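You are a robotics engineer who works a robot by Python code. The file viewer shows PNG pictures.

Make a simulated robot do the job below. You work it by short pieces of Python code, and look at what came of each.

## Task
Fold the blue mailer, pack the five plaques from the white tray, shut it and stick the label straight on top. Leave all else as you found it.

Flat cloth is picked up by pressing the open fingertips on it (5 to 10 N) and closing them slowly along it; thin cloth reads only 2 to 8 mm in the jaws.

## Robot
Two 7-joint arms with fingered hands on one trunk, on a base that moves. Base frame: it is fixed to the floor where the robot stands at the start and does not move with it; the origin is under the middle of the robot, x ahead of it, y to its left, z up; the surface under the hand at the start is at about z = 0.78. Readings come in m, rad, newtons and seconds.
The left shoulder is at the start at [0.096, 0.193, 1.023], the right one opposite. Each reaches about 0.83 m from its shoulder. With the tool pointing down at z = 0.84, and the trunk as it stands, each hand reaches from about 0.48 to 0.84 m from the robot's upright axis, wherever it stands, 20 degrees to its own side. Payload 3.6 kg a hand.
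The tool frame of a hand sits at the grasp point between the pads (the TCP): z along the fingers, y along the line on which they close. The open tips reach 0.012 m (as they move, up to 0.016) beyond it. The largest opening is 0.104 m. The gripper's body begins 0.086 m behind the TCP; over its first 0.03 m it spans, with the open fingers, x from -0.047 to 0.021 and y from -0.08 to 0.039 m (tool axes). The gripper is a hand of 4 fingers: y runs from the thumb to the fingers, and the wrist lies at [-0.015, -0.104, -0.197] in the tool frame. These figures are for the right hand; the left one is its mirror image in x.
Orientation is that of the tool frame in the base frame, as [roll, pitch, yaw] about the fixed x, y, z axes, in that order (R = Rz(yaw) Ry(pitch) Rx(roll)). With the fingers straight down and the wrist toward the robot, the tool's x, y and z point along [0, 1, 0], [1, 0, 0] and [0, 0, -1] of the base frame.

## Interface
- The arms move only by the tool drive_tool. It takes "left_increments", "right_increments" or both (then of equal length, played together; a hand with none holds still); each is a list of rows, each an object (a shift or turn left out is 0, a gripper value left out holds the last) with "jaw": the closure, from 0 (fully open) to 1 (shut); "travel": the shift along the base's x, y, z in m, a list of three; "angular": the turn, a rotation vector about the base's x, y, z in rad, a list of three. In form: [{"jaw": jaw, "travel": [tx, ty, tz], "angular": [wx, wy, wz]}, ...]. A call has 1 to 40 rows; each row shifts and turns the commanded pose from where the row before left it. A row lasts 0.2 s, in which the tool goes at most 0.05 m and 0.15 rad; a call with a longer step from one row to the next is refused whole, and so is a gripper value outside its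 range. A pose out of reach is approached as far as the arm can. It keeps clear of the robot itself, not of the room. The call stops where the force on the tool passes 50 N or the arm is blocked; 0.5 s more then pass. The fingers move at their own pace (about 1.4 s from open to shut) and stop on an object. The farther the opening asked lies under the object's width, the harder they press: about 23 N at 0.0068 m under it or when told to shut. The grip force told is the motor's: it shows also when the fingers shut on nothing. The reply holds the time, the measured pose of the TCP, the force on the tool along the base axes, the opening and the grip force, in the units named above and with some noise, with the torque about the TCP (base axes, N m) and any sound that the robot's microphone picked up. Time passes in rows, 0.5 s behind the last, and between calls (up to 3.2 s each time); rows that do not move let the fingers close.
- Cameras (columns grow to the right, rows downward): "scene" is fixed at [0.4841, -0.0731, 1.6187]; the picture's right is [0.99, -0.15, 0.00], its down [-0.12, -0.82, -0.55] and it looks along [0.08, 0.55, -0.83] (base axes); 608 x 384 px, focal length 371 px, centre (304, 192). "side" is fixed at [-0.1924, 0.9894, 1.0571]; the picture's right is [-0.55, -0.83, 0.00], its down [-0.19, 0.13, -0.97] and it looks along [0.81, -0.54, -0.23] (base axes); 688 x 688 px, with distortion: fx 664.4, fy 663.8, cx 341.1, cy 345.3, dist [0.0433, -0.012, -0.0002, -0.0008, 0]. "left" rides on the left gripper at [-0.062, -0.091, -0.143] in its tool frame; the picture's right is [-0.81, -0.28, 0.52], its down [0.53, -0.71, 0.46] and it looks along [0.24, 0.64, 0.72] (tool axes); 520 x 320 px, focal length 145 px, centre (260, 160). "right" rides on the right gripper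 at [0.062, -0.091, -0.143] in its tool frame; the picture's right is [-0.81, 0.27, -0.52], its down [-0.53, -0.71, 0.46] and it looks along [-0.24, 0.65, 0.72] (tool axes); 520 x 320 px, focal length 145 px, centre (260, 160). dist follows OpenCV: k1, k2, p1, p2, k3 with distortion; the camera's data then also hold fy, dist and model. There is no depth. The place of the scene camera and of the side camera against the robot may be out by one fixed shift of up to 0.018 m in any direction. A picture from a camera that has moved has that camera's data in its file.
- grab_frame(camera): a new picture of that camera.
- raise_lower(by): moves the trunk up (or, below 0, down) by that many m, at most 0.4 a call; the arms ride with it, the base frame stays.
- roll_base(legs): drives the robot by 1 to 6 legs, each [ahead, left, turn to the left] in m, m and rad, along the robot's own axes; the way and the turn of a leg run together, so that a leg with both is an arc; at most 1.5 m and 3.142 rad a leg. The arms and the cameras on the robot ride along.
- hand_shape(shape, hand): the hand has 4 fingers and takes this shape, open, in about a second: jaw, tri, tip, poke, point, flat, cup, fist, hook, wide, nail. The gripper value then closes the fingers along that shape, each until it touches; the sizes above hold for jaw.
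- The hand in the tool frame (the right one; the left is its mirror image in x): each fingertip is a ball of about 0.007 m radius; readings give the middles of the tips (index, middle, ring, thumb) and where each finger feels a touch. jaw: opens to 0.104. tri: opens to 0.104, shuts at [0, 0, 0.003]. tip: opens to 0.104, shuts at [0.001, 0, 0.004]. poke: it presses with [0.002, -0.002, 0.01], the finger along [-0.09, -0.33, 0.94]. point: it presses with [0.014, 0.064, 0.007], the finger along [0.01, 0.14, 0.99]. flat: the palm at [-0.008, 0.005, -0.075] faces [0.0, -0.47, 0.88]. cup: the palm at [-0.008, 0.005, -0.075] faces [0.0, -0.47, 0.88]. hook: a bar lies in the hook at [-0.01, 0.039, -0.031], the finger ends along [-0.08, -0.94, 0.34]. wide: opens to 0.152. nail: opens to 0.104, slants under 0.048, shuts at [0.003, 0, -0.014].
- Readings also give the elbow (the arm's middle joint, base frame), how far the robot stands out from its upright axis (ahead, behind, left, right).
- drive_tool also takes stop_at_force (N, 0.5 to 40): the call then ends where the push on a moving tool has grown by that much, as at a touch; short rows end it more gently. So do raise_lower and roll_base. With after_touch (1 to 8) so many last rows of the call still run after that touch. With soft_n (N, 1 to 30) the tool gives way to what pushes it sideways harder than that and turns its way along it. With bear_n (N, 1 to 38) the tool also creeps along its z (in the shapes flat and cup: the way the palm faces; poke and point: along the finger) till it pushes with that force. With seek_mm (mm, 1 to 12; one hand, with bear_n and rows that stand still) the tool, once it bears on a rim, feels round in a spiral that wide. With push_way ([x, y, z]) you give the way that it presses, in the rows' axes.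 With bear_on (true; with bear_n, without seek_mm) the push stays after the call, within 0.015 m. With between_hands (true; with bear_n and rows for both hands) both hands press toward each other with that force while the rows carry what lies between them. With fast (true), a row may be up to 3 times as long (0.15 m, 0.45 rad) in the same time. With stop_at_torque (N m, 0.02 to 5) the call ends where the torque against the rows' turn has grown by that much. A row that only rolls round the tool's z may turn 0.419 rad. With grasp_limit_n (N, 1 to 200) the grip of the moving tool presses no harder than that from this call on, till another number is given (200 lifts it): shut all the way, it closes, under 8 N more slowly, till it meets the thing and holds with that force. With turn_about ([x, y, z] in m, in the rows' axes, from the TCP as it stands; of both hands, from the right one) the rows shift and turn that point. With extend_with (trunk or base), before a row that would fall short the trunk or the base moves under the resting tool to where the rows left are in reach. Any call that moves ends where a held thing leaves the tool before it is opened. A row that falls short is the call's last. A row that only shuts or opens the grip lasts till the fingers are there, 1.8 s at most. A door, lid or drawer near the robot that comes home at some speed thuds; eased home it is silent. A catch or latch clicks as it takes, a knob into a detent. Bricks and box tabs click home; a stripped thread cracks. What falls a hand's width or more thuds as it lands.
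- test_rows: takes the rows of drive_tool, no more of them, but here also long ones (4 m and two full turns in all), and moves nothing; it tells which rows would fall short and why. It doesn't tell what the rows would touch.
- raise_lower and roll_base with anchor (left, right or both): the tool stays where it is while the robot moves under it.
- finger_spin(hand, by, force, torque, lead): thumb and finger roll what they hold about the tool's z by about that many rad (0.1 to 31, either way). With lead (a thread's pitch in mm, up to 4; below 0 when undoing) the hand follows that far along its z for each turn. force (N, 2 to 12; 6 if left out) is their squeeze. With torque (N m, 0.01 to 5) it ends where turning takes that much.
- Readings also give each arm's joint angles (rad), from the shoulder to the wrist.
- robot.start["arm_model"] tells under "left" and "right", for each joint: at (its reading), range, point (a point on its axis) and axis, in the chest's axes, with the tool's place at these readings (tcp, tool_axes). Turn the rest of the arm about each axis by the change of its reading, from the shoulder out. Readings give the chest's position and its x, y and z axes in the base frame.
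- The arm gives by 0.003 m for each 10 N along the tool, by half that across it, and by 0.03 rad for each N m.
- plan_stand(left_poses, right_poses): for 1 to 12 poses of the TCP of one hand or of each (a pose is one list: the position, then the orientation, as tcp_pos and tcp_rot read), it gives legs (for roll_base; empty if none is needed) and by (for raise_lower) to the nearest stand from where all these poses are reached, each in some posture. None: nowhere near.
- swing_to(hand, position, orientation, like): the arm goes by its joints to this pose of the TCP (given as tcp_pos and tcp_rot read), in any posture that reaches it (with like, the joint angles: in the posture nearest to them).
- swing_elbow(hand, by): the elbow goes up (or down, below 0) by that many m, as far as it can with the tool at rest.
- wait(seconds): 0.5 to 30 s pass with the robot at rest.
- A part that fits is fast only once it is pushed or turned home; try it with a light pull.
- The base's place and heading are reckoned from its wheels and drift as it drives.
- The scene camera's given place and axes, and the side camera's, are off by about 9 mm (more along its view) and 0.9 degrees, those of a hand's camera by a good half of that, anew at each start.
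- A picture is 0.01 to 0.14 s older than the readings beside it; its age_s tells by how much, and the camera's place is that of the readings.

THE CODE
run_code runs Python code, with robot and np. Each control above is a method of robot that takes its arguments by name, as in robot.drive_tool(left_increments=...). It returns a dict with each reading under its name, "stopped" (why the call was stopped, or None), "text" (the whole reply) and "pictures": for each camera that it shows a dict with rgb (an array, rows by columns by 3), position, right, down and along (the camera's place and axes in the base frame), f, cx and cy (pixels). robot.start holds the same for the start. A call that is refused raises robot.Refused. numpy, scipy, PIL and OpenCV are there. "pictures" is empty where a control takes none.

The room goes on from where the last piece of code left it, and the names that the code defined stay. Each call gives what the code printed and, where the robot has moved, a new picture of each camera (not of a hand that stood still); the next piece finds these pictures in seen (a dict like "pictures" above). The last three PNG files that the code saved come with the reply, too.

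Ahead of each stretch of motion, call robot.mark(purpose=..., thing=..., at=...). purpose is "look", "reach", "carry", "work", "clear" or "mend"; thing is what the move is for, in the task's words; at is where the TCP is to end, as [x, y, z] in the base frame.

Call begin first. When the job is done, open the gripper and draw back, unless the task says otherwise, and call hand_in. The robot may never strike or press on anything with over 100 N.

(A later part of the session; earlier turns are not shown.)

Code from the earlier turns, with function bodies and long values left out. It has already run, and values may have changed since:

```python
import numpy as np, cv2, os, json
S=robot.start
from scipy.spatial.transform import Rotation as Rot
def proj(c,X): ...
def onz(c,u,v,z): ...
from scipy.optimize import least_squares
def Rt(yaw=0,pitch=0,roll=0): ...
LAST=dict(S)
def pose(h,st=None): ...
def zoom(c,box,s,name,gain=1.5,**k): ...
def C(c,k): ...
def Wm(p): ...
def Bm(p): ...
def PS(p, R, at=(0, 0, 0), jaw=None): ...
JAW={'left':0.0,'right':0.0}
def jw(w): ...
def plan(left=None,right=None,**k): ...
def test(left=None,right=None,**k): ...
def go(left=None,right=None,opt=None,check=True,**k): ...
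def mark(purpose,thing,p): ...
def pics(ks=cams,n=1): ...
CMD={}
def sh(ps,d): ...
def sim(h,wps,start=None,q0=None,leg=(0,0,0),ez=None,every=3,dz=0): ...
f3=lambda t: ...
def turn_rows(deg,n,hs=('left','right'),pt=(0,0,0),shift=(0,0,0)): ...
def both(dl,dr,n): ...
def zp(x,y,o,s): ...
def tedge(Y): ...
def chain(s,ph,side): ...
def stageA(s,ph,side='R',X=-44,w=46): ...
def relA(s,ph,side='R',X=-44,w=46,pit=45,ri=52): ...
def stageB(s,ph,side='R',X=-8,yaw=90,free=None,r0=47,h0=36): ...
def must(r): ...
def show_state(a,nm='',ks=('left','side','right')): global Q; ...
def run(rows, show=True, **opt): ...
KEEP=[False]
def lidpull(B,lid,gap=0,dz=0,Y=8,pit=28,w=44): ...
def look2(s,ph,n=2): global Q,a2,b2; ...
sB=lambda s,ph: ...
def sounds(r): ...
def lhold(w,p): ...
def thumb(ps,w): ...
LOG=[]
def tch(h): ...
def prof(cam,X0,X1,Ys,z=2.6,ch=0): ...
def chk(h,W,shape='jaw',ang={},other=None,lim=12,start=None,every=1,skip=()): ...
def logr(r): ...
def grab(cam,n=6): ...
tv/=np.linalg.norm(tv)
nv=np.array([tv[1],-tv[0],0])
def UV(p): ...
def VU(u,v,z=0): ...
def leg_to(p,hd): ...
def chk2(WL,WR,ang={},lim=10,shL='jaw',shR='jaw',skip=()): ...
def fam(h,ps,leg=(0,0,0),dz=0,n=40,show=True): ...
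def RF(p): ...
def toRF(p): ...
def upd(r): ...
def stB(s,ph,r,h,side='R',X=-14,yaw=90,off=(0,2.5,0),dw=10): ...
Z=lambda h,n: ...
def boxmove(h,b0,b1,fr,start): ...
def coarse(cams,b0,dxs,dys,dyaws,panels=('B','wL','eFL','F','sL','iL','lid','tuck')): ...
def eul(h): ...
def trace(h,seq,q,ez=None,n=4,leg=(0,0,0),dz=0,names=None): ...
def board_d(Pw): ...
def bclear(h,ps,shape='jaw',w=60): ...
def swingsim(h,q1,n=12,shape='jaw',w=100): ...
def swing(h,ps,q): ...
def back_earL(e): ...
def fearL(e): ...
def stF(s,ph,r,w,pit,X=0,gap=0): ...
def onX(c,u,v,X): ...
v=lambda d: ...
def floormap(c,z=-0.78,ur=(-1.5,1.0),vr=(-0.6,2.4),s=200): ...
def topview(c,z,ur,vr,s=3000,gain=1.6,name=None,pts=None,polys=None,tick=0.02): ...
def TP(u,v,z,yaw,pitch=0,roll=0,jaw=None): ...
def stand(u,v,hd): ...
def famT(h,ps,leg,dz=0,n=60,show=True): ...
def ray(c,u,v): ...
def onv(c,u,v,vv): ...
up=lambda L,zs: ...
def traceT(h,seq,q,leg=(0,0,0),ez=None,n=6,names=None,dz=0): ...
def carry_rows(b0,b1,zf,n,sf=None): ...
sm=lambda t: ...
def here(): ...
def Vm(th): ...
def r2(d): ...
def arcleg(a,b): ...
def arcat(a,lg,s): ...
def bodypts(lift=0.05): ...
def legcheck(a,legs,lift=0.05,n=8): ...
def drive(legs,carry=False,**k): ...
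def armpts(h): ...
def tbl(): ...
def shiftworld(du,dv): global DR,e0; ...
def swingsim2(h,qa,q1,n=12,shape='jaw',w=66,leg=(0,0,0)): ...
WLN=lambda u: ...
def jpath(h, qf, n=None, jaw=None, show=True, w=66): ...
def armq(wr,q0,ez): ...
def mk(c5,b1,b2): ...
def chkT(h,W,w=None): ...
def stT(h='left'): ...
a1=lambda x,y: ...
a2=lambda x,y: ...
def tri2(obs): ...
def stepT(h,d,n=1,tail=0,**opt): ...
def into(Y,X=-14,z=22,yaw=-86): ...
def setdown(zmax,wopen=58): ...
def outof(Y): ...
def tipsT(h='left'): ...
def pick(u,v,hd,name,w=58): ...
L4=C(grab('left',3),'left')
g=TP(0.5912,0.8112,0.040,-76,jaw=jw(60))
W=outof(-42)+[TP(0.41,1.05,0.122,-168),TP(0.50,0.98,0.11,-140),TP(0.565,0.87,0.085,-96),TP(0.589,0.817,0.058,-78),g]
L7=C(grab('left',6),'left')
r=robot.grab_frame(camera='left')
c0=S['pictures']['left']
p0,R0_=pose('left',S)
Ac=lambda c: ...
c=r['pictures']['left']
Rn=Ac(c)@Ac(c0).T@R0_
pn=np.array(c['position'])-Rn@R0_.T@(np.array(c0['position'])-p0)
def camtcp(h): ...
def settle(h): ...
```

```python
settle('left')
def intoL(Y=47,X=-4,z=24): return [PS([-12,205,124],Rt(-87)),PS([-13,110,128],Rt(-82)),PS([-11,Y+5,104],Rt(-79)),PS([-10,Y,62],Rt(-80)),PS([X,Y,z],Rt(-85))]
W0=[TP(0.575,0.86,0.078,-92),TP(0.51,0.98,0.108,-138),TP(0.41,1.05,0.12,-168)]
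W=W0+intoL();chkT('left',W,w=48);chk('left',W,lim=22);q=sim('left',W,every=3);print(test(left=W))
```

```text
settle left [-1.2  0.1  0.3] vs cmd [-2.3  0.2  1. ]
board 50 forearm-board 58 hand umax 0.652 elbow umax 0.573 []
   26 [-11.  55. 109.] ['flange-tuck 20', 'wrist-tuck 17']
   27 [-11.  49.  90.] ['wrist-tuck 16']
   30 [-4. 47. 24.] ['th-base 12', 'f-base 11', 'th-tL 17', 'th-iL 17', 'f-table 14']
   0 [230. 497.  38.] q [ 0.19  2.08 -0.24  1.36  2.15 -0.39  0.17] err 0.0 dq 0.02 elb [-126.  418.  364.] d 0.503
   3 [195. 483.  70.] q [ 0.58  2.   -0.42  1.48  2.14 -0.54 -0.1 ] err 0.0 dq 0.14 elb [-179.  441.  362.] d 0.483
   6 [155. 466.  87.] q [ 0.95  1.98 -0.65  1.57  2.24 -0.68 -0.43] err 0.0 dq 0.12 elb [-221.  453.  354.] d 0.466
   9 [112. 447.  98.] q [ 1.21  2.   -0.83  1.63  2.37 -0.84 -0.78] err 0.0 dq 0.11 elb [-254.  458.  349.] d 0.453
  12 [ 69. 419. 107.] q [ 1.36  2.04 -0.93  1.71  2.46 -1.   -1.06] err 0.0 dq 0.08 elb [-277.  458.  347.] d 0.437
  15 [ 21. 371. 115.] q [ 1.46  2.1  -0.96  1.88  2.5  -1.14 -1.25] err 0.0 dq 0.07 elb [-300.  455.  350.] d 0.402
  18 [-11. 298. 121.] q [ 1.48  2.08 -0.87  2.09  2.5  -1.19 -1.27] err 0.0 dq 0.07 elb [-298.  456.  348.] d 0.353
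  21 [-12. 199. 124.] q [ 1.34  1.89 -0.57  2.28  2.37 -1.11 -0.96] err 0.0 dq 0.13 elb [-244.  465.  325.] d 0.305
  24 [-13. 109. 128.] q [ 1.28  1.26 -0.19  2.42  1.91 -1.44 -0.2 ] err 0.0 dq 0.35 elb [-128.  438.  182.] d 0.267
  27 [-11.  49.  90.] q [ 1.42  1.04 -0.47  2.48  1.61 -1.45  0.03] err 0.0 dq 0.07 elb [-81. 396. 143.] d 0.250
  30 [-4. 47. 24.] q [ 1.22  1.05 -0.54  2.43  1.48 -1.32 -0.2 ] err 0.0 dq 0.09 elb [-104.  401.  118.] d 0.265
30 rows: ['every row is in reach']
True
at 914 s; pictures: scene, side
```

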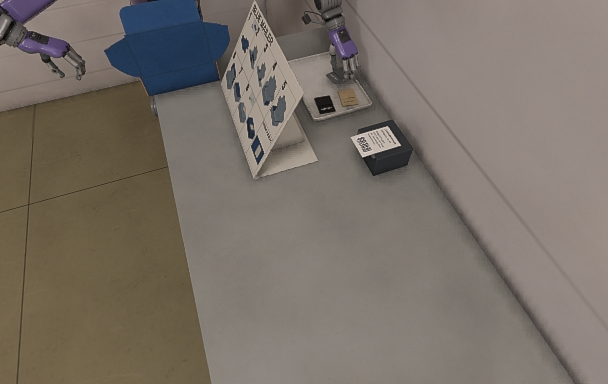

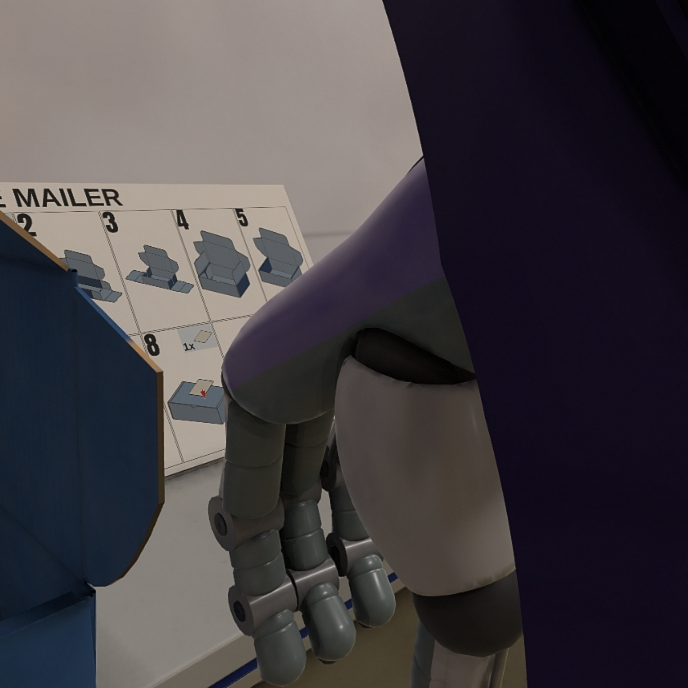

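```python
mark('carry','grey plaque',sh(W[-1],[0,0,-9]))
r=must(go(left=W,check=False));stT();print(Bm(LAST['left_elbow']).round());settle('left')
setdown(11.5)
L4=C(grab('left',3),'left');zoom(L4,(190,100,350,270),6,'/tmp/z1.png',2.2)
settle('left')
def outofL(): return [sh(pose('left'),[-1,0,16])]+intoL()[::-1][1:]
g=TP(0.586,0.730,0.042,-10,jaw=jw(60))
W=outofL()+[TP(0.41,1.05,0.122,-165),TP(0.51,0.97,0.11,-120),TP(0.565,0.85,0.09,-62),TP(0.584,0.755,0.066,-20),g]
chkT('left',W);q=sim('left',W,every=4);print(test(left=W+[TP(0.586,0.730,0.014,-10)]))
```

```text
>> ['stopped in row 5 (left hand): the held thing left the tool; the commanded pose is now the measured one']
t 915.7 stopped: stopped in row 5 (left hand): the held thing left the tool; the commanded pose is now the measured one
   left [201.8 486.4  67.2] F [-0.1 -0.1  0.1] w 0.0316 ff 7.9 touch [] 
   right [  73.6 -298.1  139.5] F [ 0.1 -0.1 -0.9] w 0.0354 ff 0.0 touch [] 
Traceback (most recent call last):
  File "code265", line 2, in <module>
    r=must(go(left=W,check=False));stT();print(Bm(LAST['left_elbow']).round());settle('left')
  File "code100", line 2, in must
    if r['stopped']:raise RuntimeError(r['stopped'])
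                    ^^^^^^^^^^^^^^^^^^^^^^^^^^^^^^^^
RuntimeError: stopped in row 5 (left hand): the held thing left the tool; the commanded pose is now the measured one
at 916 s; pictures: scene, left, side
```

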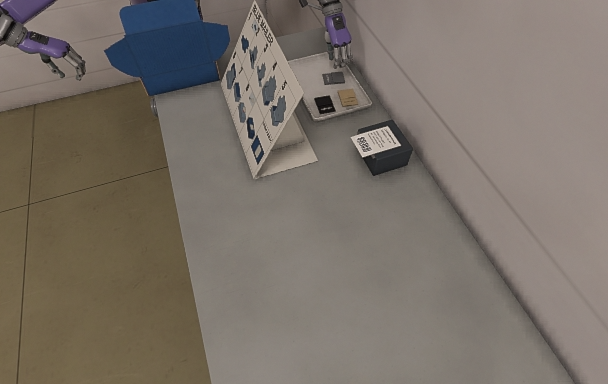

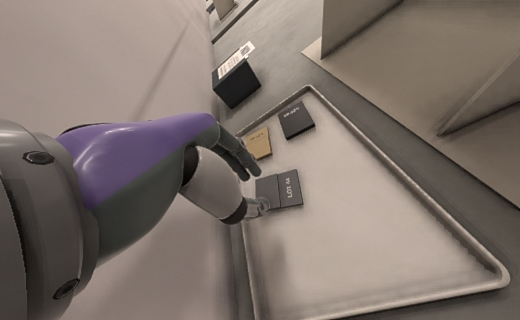

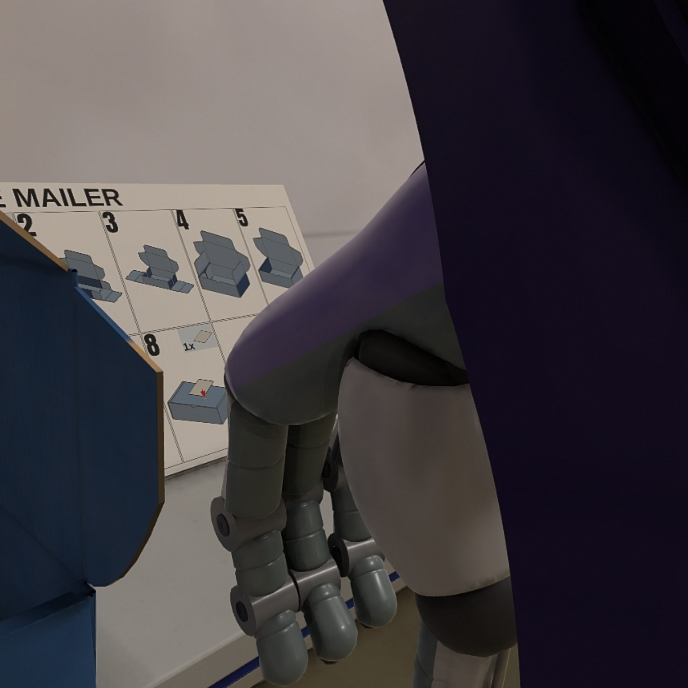

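```python
print([l for l in LOG[-1].split('\n') if 'heard' in l]);KEEP[0]=False
mark('mend','grey plaque',pose('left'))
r=robot.hand_shape(shape='tri',hand='left');upd(r);JAW['left']=0.0;settle('left')
print(r['left_fingertips'],r['left_gripper_width']);stT()
L9=C(grab('left',6),'left')
zoom(L9,(170,90,350,260),6,'/tmp/z1.png',1.3)
topview(L9,0.0125,(0.44,0.68),(0.64,0.92),s=3800,gain=1.3,name='/tmp/z2.png',pts=tipsT());
```

```text
[]
settle left [-3.1  1.9 -0.8] vs cmd [-3.   2.1 -0.4]
[[-0.0085, 0.0591, 0.0038], [0.0096, 0.0566, 0.0054], [0.0253, -0.007, -0.0511], [0.0, -0.0575, 0.0023]] 0.0965
left [0.5841 0.8399 0.0676] [-86.5  -0.1   0.3] q [0.536, 1.979, -0.367, 1.442, 2.115, -0.546, -0.075] elb [0.539 1.213 0.355] w 0.0965 ff 0.1 F [-0.6  0.2 -0.3]
  tips [[0.5792, 0.7804, 0.0638], [0.5972, 0.784, 0.0623], [0.6086, 0.8485, 0.1188], [0.5805, 0.8973, 0.0652]] touch []
at 917 s; pictures: scene, left, side, z1.png, z2.png
```

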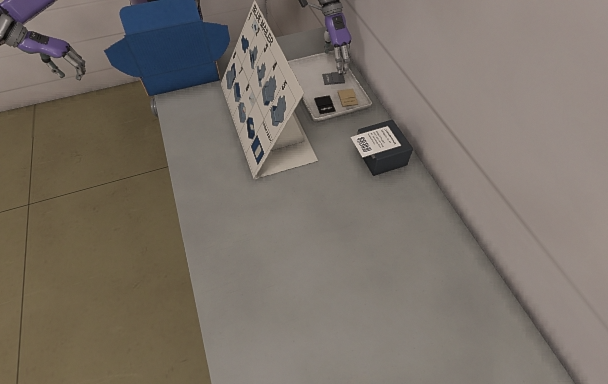

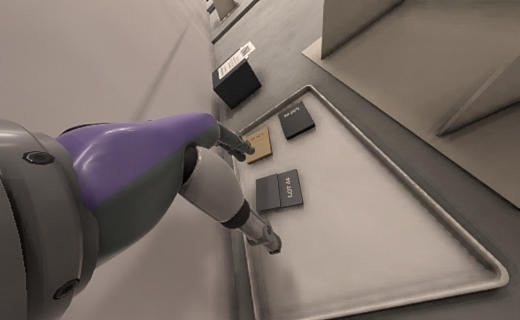

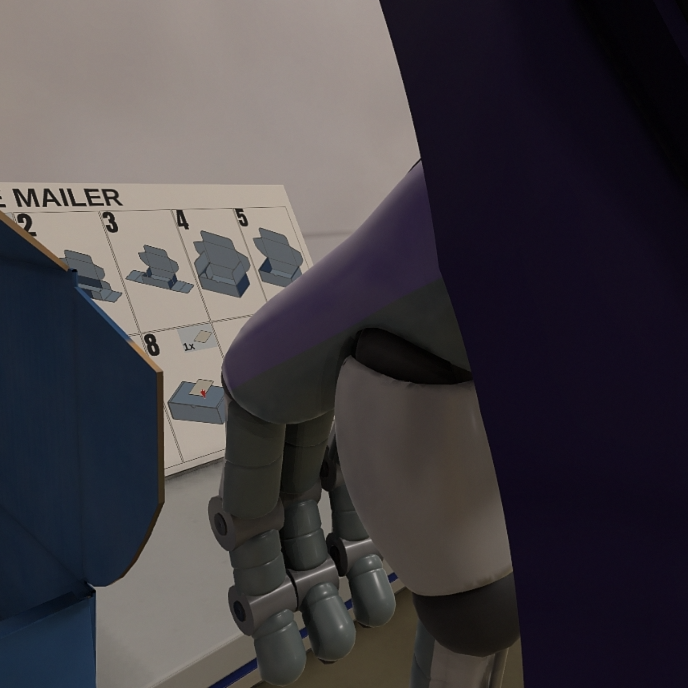

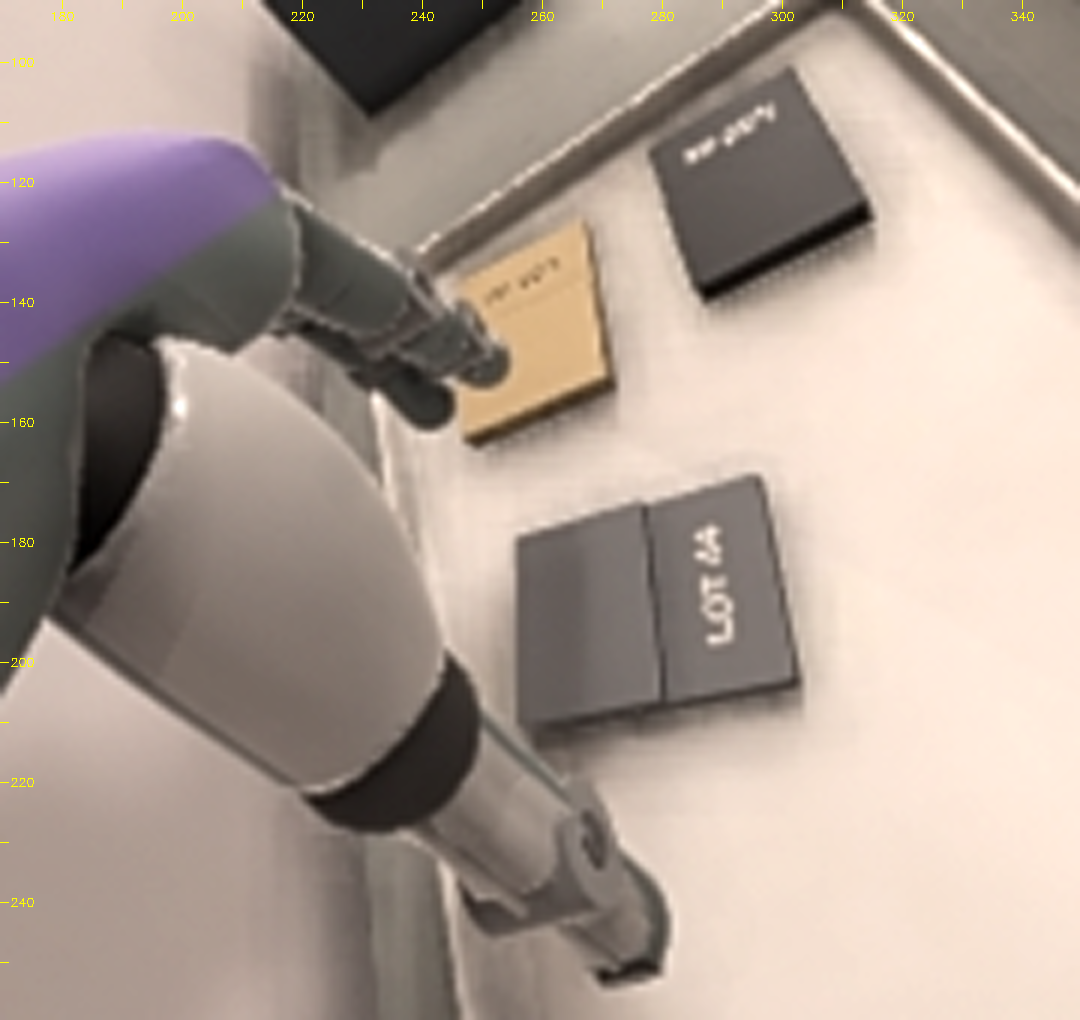

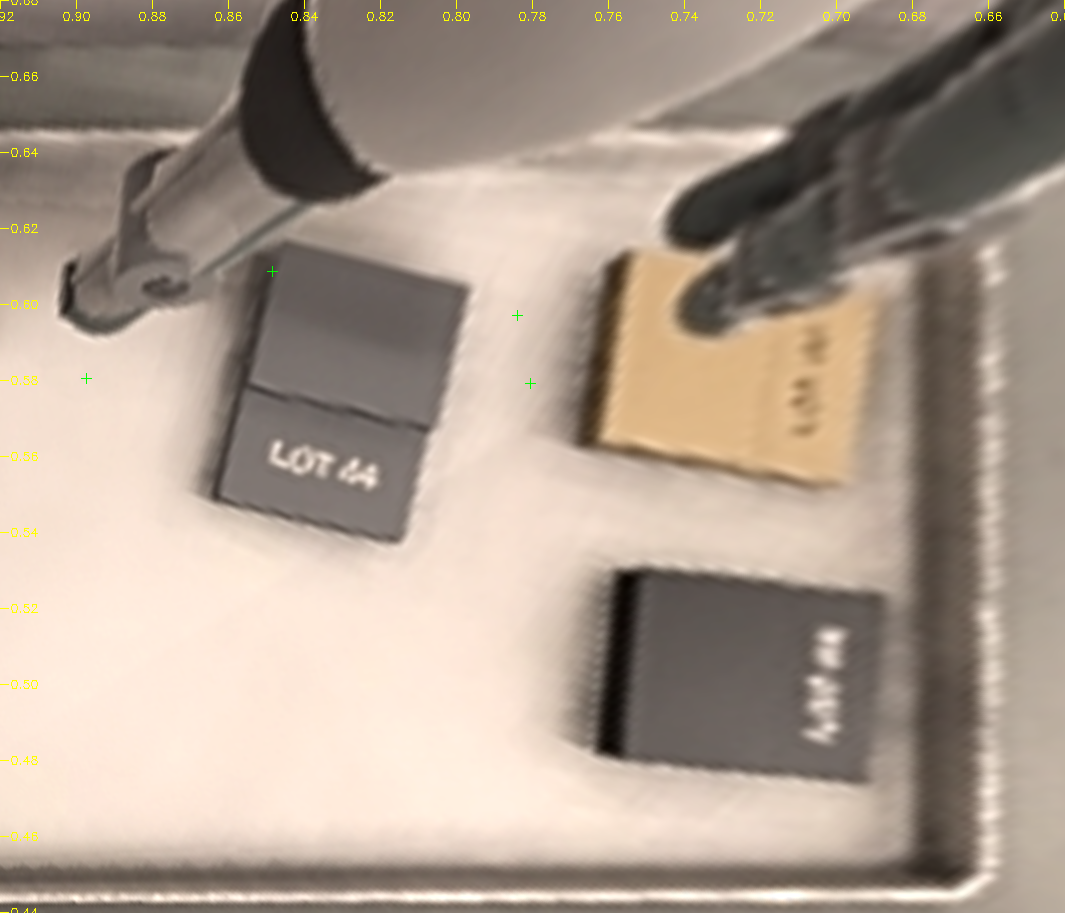

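```python
g=TP(0.5858,0.8272,0.028,-104.4,jaw=jw(60))
W=[TP(0.585,0.83,0.05,-100,jaw=jw(66)),g];chkT('left',W)
mark('mend','grey plaque',TP(0.5858,0.8272,0.016,-104.4))
r=must(go(left=W,v=0.02));settle('left');stT();print(r['left_fingertips'])
L9=C(grab('left',4),'left')
topview(L9,0.0125,(0.50,0.66),(0.74,0.92),s=4500,gain=1.3,name='/tmp/z2.png',pts=tipsT());
```

```text
board 116 forearm-board 159 hand umax 0.672 elbow umax 0.566 []
5 rows: ['every row is in reach']
  !! left off its command by [ 0.5  3.8 -3.7]
t 918.2 stopped: None
   left [214.8 492.1  24.3] F [-0.3 -0.  -0.4] w 0.0638 ff 4.4 touch [] 
   right [  73.2 -297.9  139.8] F [ 0.5  0.1 -0.7] w 0.0354 ff 0.1 touch [] 
settle left [-3.8  0.7  1.4] vs cmd [ 0.1  0.9 -2.3]
left [0.5896 0.8267 0.0243] [-104.2   -0.1   -0.3] q [0.117, 1.761, 0.173, 1.176, 2.258, -0.752, -0.648] elb [0.549 1.193 0.288] w 0.0638 ff 4.4 F [-0.1  0.3 -0.4]
  tips [[0.5713, 0.7916, 0.0201], [0.5886, 0.7866, 0.0202], [0.6152, 0.8272, 0.08], [0.599, 0.8647, 0.0215]] touch []
[[-0.0091, 0.0385, 0.0043], [0.0089, 0.0391, 0.0041], [0.0244, -0.0066, -0.0559], [-0.0002, -0.0392, 0.0027]]
at 918 s; pictures: scene, left, side, z2.png
```

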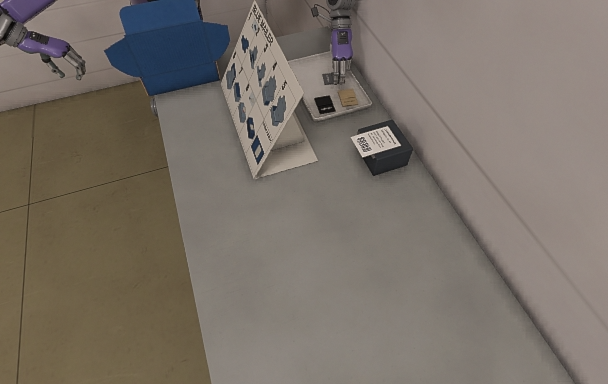

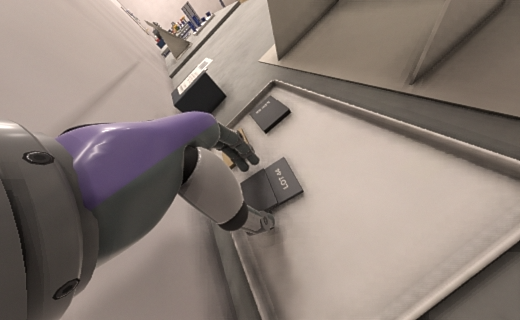

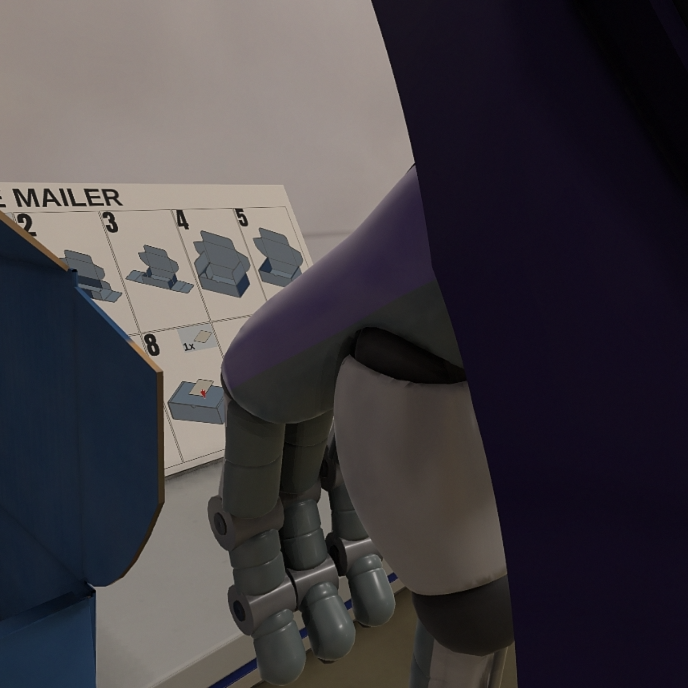

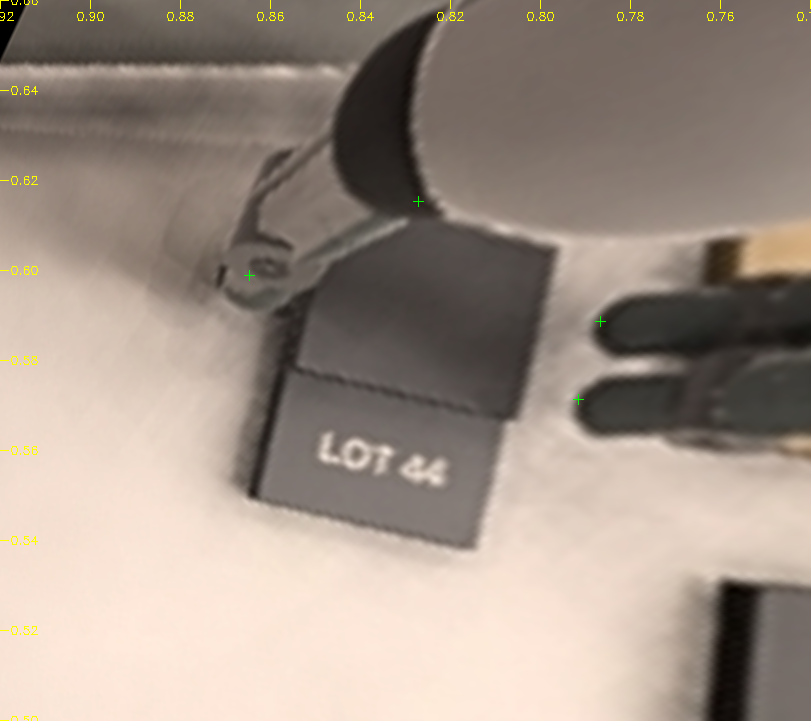

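```python
def pick3(u,v,hd,name,purpose='reach',gl=6,w=60):
    g=TP(u,v,0.022,hd,1.1,jaw=jw(w));mark(purpose,name,TP(u,v,0.015,hd))
    r=must(run(plan(left=[g],v=0.008),show=False))
    r=stepT('left',[0,0,-10],5,stop_at_force=3.5);print(r['stopped']);stT()
    if UV(pose('left')[0])[2]>0.0185:raise RuntimeError('stopped high')
    r=run({'left_increments':[dict(travel=[0,0,0])]*2+[dict(jaw=jw(30))]},grasp_limit_n=gl,bear_n=4,show=False);stT()
    KEEP[0]=True;mark('carry',name,Wm([0,0,20]))
    r=stepT('left',[0,0,24],4);print(r['stopped']);stT()
    c=C(grab('left',3),'left');zoom(c,(190,130,330,260),6,'/tmp/z1.png',1.4);return c
L10=pick3(0.5858,0.8274,-104.4,'grey plaque','mend')
```

```text
!! left off its command by [2.6 3.1 3.8]
None
left [0.5889 0.8248 0.0158] [-104.1   -0.8    0.2] q [0.065, 1.759, 0.195, 1.178, 2.278, -0.712, -0.665] elb [0.548 1.192 0.286] w 0.0607 ff 0.2 F [-0.1  0.4  2.7]
  tips [[0.5715, 0.7907, 0.0114], [0.5883, 0.787, 0.0126], [0.6142, 0.826, 0.0717], [0.598, 0.8615, 0.0123]] touch [None, None, None, [0.5952, 0.8683, 0.0031]]
left [0.5889 0.8249 0.0159] [-104.1   -0.7    0.2] q [0.065, 1.759, 0.195, 1.178, 2.276, -0.714, -0.665] elb [0.548 1.192 0.286] w 0.0482 ff 6.0 F [0.06 0.7  4.09]
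  tips [[0.5729, 0.7991, 0.0124], [0.5914, 0.7944, 0.0133], [0.6143, 0.8259, 0.0727], [0.5973, 0.8598, 0.0127]] touch [[0.5755, 0.8054, 0.0124], [0.5918, 0.8002, 0.0134], None, [0.5951, 0.859, 0.0084]]
None
left [0.5892 0.8259 0.0374] [-104.1   -0.8    0.2] q [0.185, 1.751, 0.154, 1.19, 2.208, -0.773, -0.616] elb [0.553 1.2   0.288] w 0.0463 ff 6.2 F [-0.3  0.2  0.2]
  tips [[0.5732, 0.8001, 0.0339], [0.5908, 0.7959, 0.0336], [0.6149, 0.8251, 0.1026], [0.5975, 0.8597, 0.0336]] touch [[0.575, 0.8052, 0.0344], [0.5919, 0.8022, 0.0335], None, [0.5956, 0.8538, 0.0337]]
at 923 s; pictures: scene, left, side, z1.png
```

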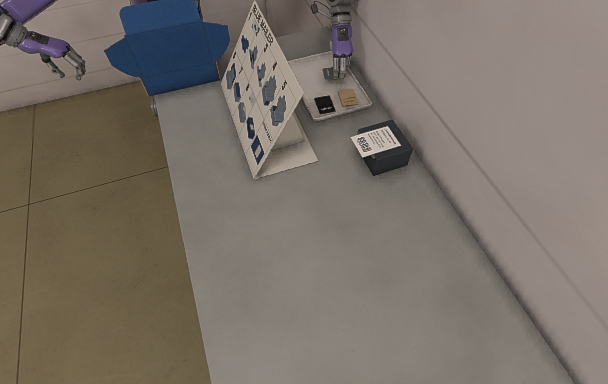

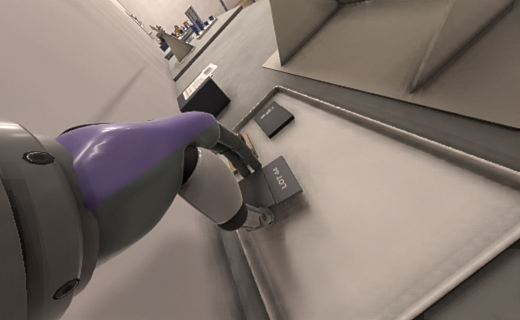

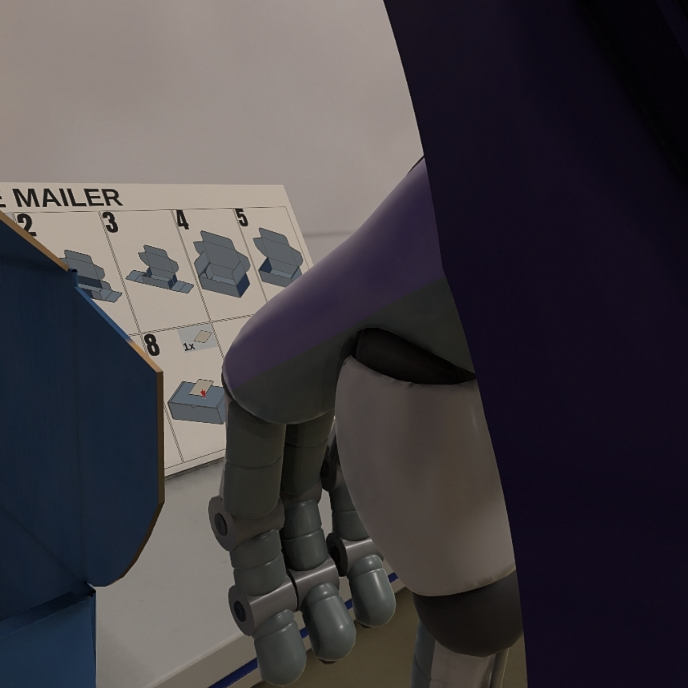

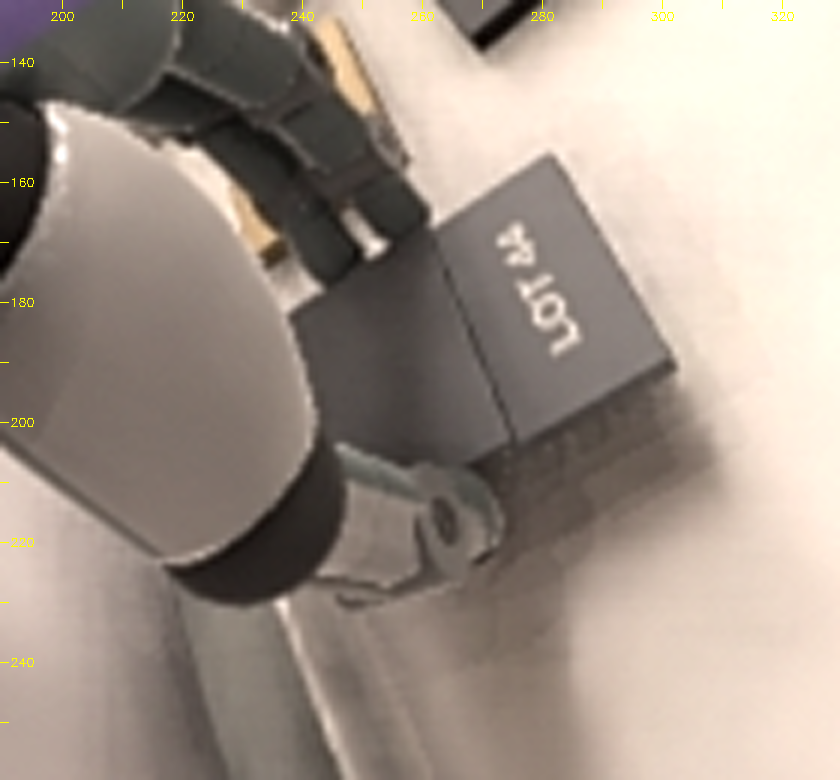

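```python
settle('left')
def intoL(Y=47,X=0,z=24): return [PS([-12,205,124],Rt(-87,1)),PS([-11,110,128],Rt(-81,1)),PS([-8,Y+5,104],Rt(-77,1)),PS([-7,Y,62],Rt(-79,1)),PS([X,Y,z],Rt(-85,1))]
W0=[TP(0.57,0.875,0.075,-114,1),TP(0.505,0.98,0.108,-145,1),TP(0.41,1.05,0.12,-170,1)]
W=W0+intoL();chkT('left',W,w=48);assert test(left=W,v=0.026,w=0.09)
mark('carry','grey plaque',sh(W[-1],[0,0,-9]))
r=must(go(left=W,check=False,v=0.026,w=0.09));stT();print(Bm(LAST['left_elbow']).round());settle('left')
setdown(11.5,60)
L4=C(grab('left',3),'left');zoom(L4,(190,100,350,270),6,'/tmp/z1.png',2.2)
settle('left')
def outofL(): return [sh(pose('left'),[-1,0,16])]+intoL()[::-1][1:]
g=TP(0.586,0.730,0.045,-10,1.1,jaw=jw(60))
W=outofL()+[TP(0.41,1.05,0.122,-165),TP(0.51,0.97,0.11,-120),TP(0.565,0.85,0.09,-62),TP(0.584,0.755,0.068,-20),g]
chkT('left',W);q=sim('left',W,every=4);print(test(left=W+[TP(0.586,0.730,0.014,-10,1.1)]))
```

```text
settle left [-2.   0.1  0.9] vs cmd [-1.9  1.3 -0.3]
board 51 forearm-board 56 hand umax 0.674 elbow umax 0.573 []
32 rows: ['every row is in reach']
t 929.6 stopped: None
   left [-0.6 49.5 22.1] F [-0.   0.3 -1.6] w 0.0461 ff 6.0 touch [0, 1, 3] 
   right [  73.6 -298.   139.5] F [ 0.6  0.7 -0.2] w 0.0354 ff 0.0 touch [] 
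left [0.147  1.0421 0.0221] [-175.3   -1.1    0. ] q [-0.026, 2.208, 0.36, 2.409, 1.993, -0.307, -0.48] elb [0.473 1.124 0.385] w 0.0461 ff 6.0 F [ 0.3  0.1 -1.6]
  tips [[0.1173, 1.0489, 0.0188], [0.1197, 1.0312, 0.0188], [0.1549, 1.0173, 0.0872], [0.1816, 1.0451, 0.0181]] touch [[0.1227, 1.0492, 0.0185], [0.1254, 1.0315, 0.0191], None, [0.1753, 1.0439, 0.0186]]
[-82. 376. 385.]
settle left [ 0.1  1.2 -0.9] vs cmd [ 2.5  2.3 -2.8]
  >> ["stopped in row 4 (left hand): the force on the tool changed by as much as was asked; the commanded pose now lies on the row's line, as far along as the tool got"]
down stopped in row 4 (left hand): the force on the tool changed by as much as was asked; the commanded pose now lies on the row's line, as far along as the tool got [ 1.2 48.7 16.5] [ 0.5 -0.1 -0.4]
open 0.0607 []
settle left [-1.8  1.5 -1.4] vs cmd [-1.8  1.5 -1.4]
board 47 forearm-board -6 hand umax 0.644 elbow umax 0.572 []
   0 [-1. 47. 15.] q [-0.05  2.23  0.35  2.41  1.97 -0.27 -0.46] err 0.0 dq 0.01 elb [-76. 372. 385.] d 0.271
   4 [-8. 50. 98.] q [ 0.31  2.17  0.34  2.48  2.11 -0.45 -0.29] err 0.0 dq 0.10 elb [-135.  394.  415.] d 0.251
   8 [-12. 144. 127.] q [ 1.13  1.73 -0.27  2.37  2.2  -1.06 -0.61] err 0.0 dq 0.43 elb [-205.  465.  299.] d 0.280
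  12 [-12. 269. 123.] q [ 1.41  2.07 -0.8   2.15  2.51 -1.12 -1.23] err 0.0 dq 0.10 elb [-291.  454.  357.] d 0.337
  16 [ 10. 356. 119.] q [ 1.43  2.17 -0.96  1.96  2.54 -1.05 -1.22] err 0.0 dq 0.04 elb [-313.  446.  369.] d 0.382
  20 [ 60. 404. 112.] q [ 1.29  2.16 -0.93  1.86  2.5  -0.81 -0.93] err 0.0 dq 0.09 elb [-294.  443.  381.] d 0.406
  24 [107. 435. 104.] q [ 0.99  2.2  -0.81  1.82  2.44 -0.52 -0.51] err 0.0 dq 0.12 elb [-256.  428.  413.] d 0.415
  28 [158. 457.  96.] q [ 0.52  2.38 -0.65  1.75  2.51 -0.24 -0.03] err 0.0 dq 0.12 elb [-175.  378.  457.] d 0.430
  32 [207. 472.  87.] q [ 0.18  2.51 -0.52  1.6   2.21 -0.25  0.78] err 0.0 dq 0.29 elb [-101.  331.  456.] d 0.460
  36 [252. 482.  79.] q [-0.06  2.53 -0.34  1.34  2.11 -0.53  1.23] err 0.0 dq 0.08 elb [-53. 315. 422.] d 0.507
  40 [293. 487.  64.] q [-0.35  2.53 -0.13  0.95  2.18 -0.84  1.38] err 0.0 dq 0.11 elb [ -8. 301. 363.] d 0.560
  42 [312. 488.  45.] q [-0.56  2.53  0.02  0.67  2.19 -1.    1.42] err 0.0 dq 0.15 elb [ 13. 293. 313.] d 0.586
43 rows: ['every row is in reach']
True
at 933 s; pictures: scene, left, side, z1.png
```

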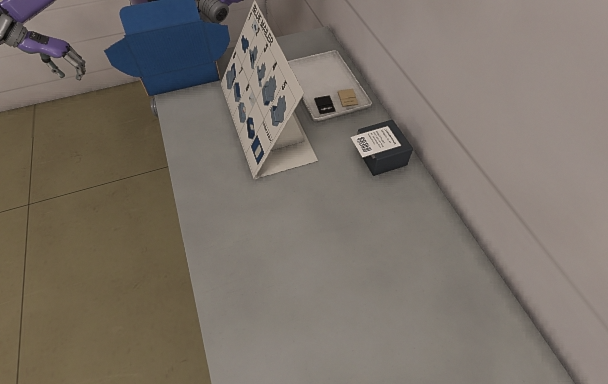

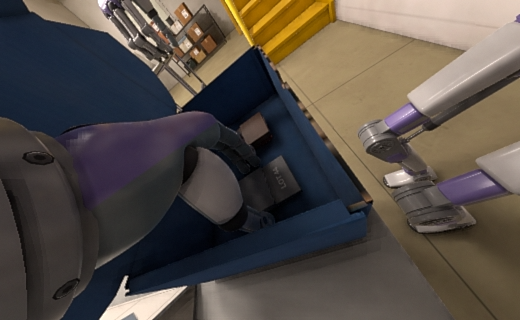

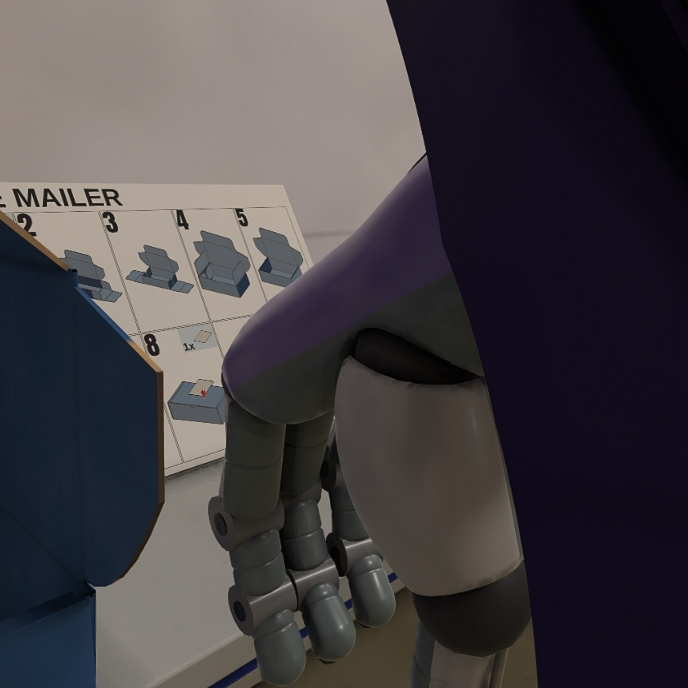

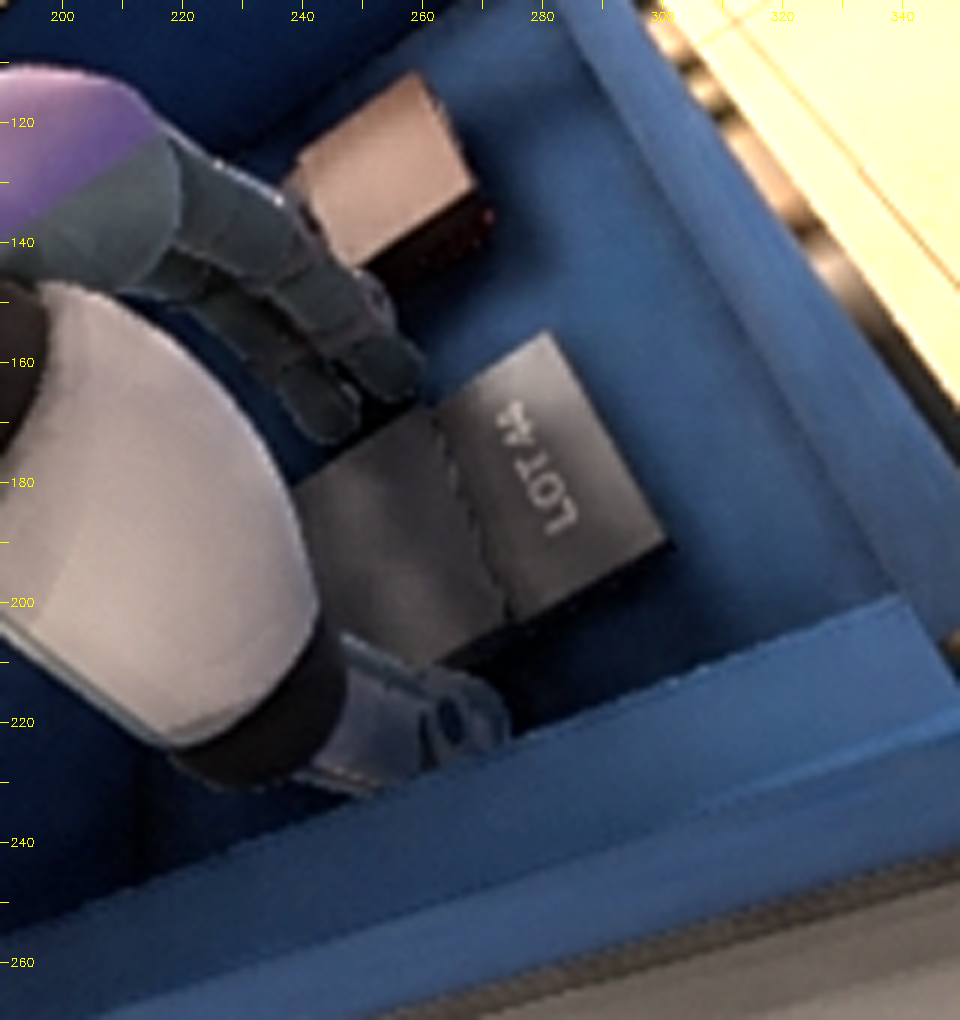

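```python
P=pics(['left','right'],3)
zoom(P['right'],(40,60,260,220),5,'/tmp/z1.png',1.8);zoom(P['left'],(330,60,520,260),5,'/tmp/z2.png',1.5)
print(UV(P['right']['position']),UV(P['left']['position']),here())
```

```text
[-0.28273439  1.0408879   0.2850992 ] [0.22863332 1.11184522 0.14495724] [   0.08545244    1.42936149 -100.11086365]
at 933 s; pictures: z1.png, z2.png
```

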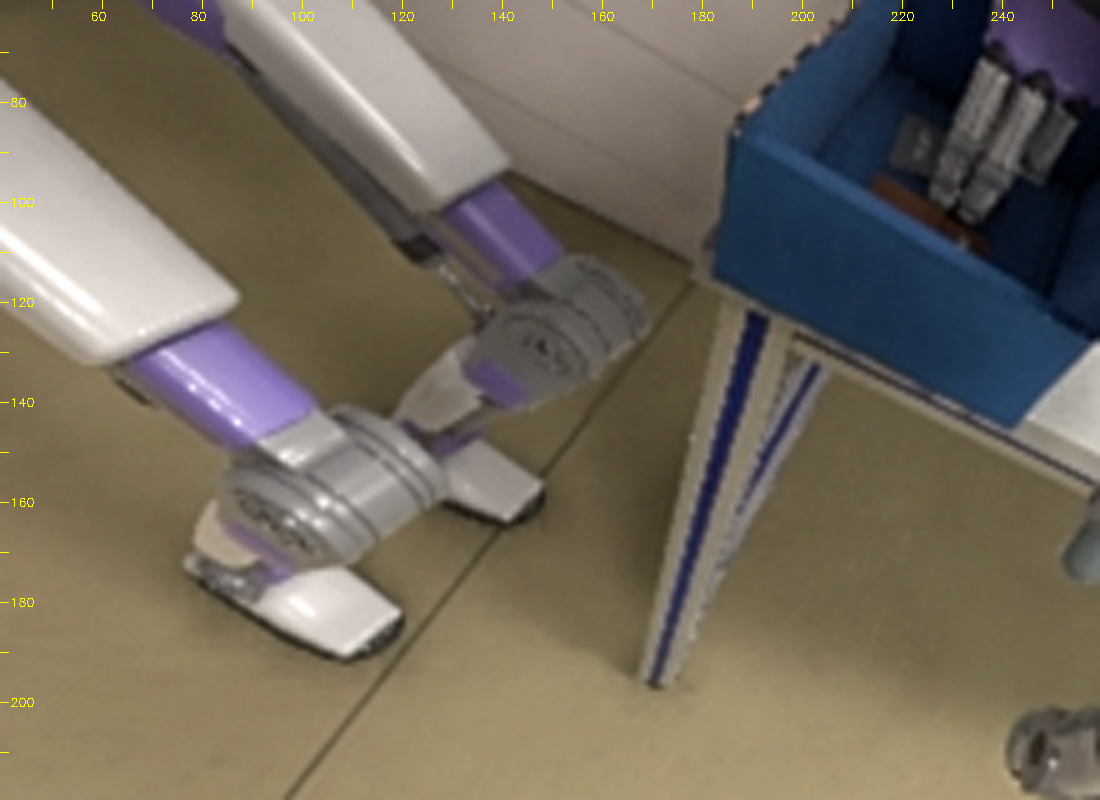

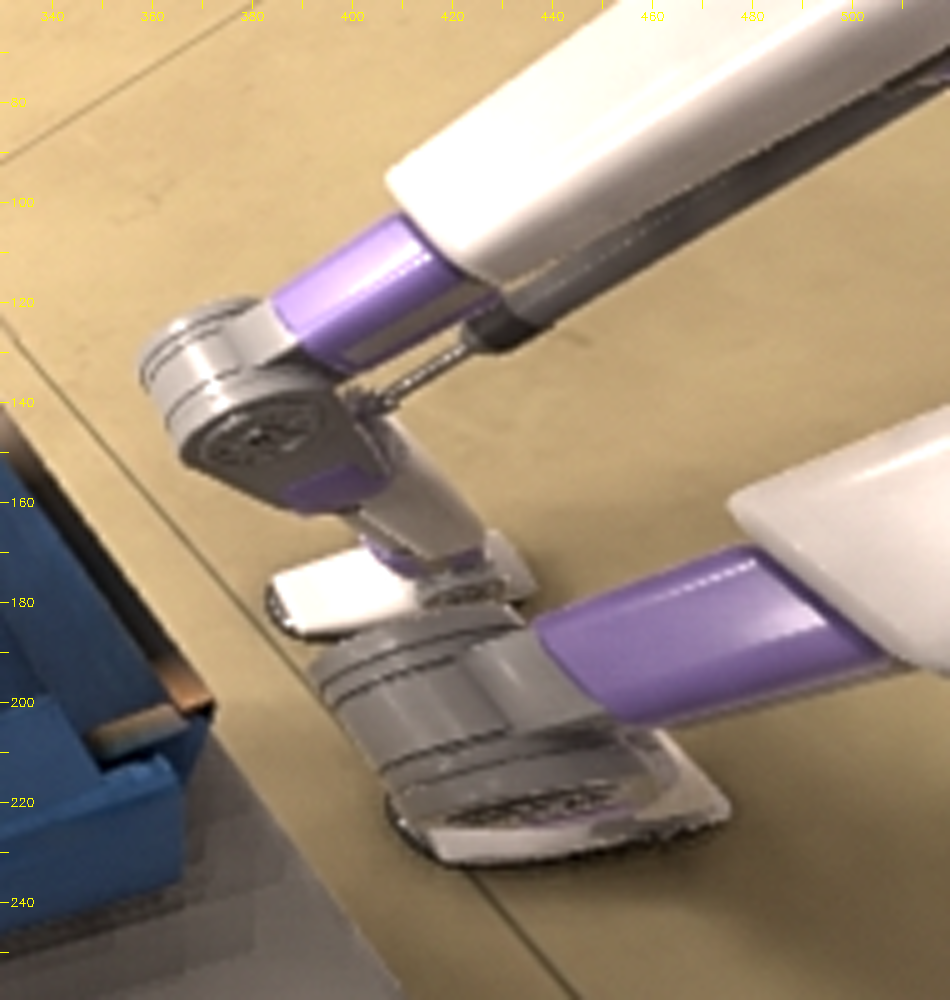

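```python
s=least_squares(lambda x:np.r_[proj(P['left'],RF([x[0],-x[1],x[2]]))[0]-[381,147],proj(P['right'],RF([x[0],x[1],x[2]]))[0]-[148,130]],[0.1,0.07,0.4]);print(s.x.round(3),s.fun.round(1))
print('front of knee',toRF(onz(P['left'],365,151,s.x[2])).round(3),'toe',toRF(onz(P['left'],383,181,0.01)).round(3),'leg foot',UV(onz(P['right'],170,196,0)).round(3))
sB_=np.array([0.125,1.34,-100]);lgB=stand(*sB_);dB=np.r_[sB_[:2]-here()[:2]];print(dB)
back=lambda ps:(ps[0]-dB[0]*nv-dB[1]*tv,ps[1],ps[2])
g=TP(0.586,0.735,0.06,-14,1.1,jaw=jw(60))
W=outofL()+[TP(0.41,1.05,0.122,-165),TP(0.49,0.99,0.11,-120),TP(0.54,0.90,0.09,-62),back(g)]
print(UV(W[-1][0]));chkT('left',W);q=sim('left',W,every=4);print(test(left=W))
```

```text
[0.145 0.062 0.443] [ 0.3  0.6  0.6 -0.7]
front of knee [ 0.185 -0.067  0.443] toe [ 0.091 -0.107  0.01 ] leg foot [ 0.014  1.108 -0.78 ]
[ 0.03954756 -0.08936149]
[0.54645244 0.82436149 0.06      ]
board 31 forearm-board 17 hand umax 0.609 elbow umax 0.572 []
   0 [-1. 47. 15.] q [-0.05  2.23  0.35  2.41  1.97 -0.27 -0.46] err 0.0 dq 0.01 elb [-76. 372. 385.] d 0.271
   4 [-8. 50. 97.] q [ 0.3   2.18  0.34  2.48  2.11 -0.45 -0.29] err 0.0 dq 0.10 elb [-134.  393.  415.] d 0.251
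   8 [-12. 140. 127.] q [ 1.1   1.72 -0.23  2.38  2.18 -1.06 -0.58] err 0.0 dq 0.42 elb [-201.  465.  296.] d 0.278
  12 [-12. 264. 123.] q [ 1.41  2.06 -0.79  2.16  2.5  -1.12 -1.22] err 0.0 dq 0.10 elb [-288.  455.  356.] d 0.335
  16 [  4. 346. 119.] q [ 1.44  2.18 -0.96  2.    2.54 -1.05 -1.22] err 0.0 dq 0.05 elb [-316.  445.  370.] d 0.373
  20 [ 40. 383. 112.] q [ 1.32  2.22 -0.97  1.97  2.51 -0.78 -0.94] err 0.0 dq 0.08 elb [-311.  437.  390.] d 0.381
  24 [ 75. 411. 105.] q [ 1.06  2.29 -0.89  1.97  2.48 -0.47 -0.56] err 0.0 dq 0.10 elb [-281.  417.  428.] d 0.381
  28 [113. 433.  97.] q [ 0.65  2.46 -0.77  1.96  2.58 -0.16 -0.15] err 0.0 dq 0.11 elb [-208.  367.  478.] d 0.384
  32 [147. 444.  88.] q [ 0.4   2.54 -0.63  1.9   1.61 -0.21  1.29] err 0.0 dq 0.26 elb [-151.  336.  483.] d 0.397
  36 [179. 449.  77.] q [ 0.23  2.53 -0.45  1.78  1.59 -0.48  1.66] err 0.0 dq 0.06 elb [-109.  326.  466.] d 0.423
  40 [206. 450.  65.] q [ 0.04  2.53 -0.29  1.6   1.74 -0.71  1.81] err 0.0 dq 0.06 elb [-70. 315. 441.] d 0.460
  42 [217. 449.  60.] q [-0.04  2.53 -0.22  1.51  1.81 -0.82  1.86] err 0.0 dq 0.05 elb [-54. 310. 427.] d 0.478
42 rows: ['every row is in reach']
True
at 933 s; pictures: scene, side
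```

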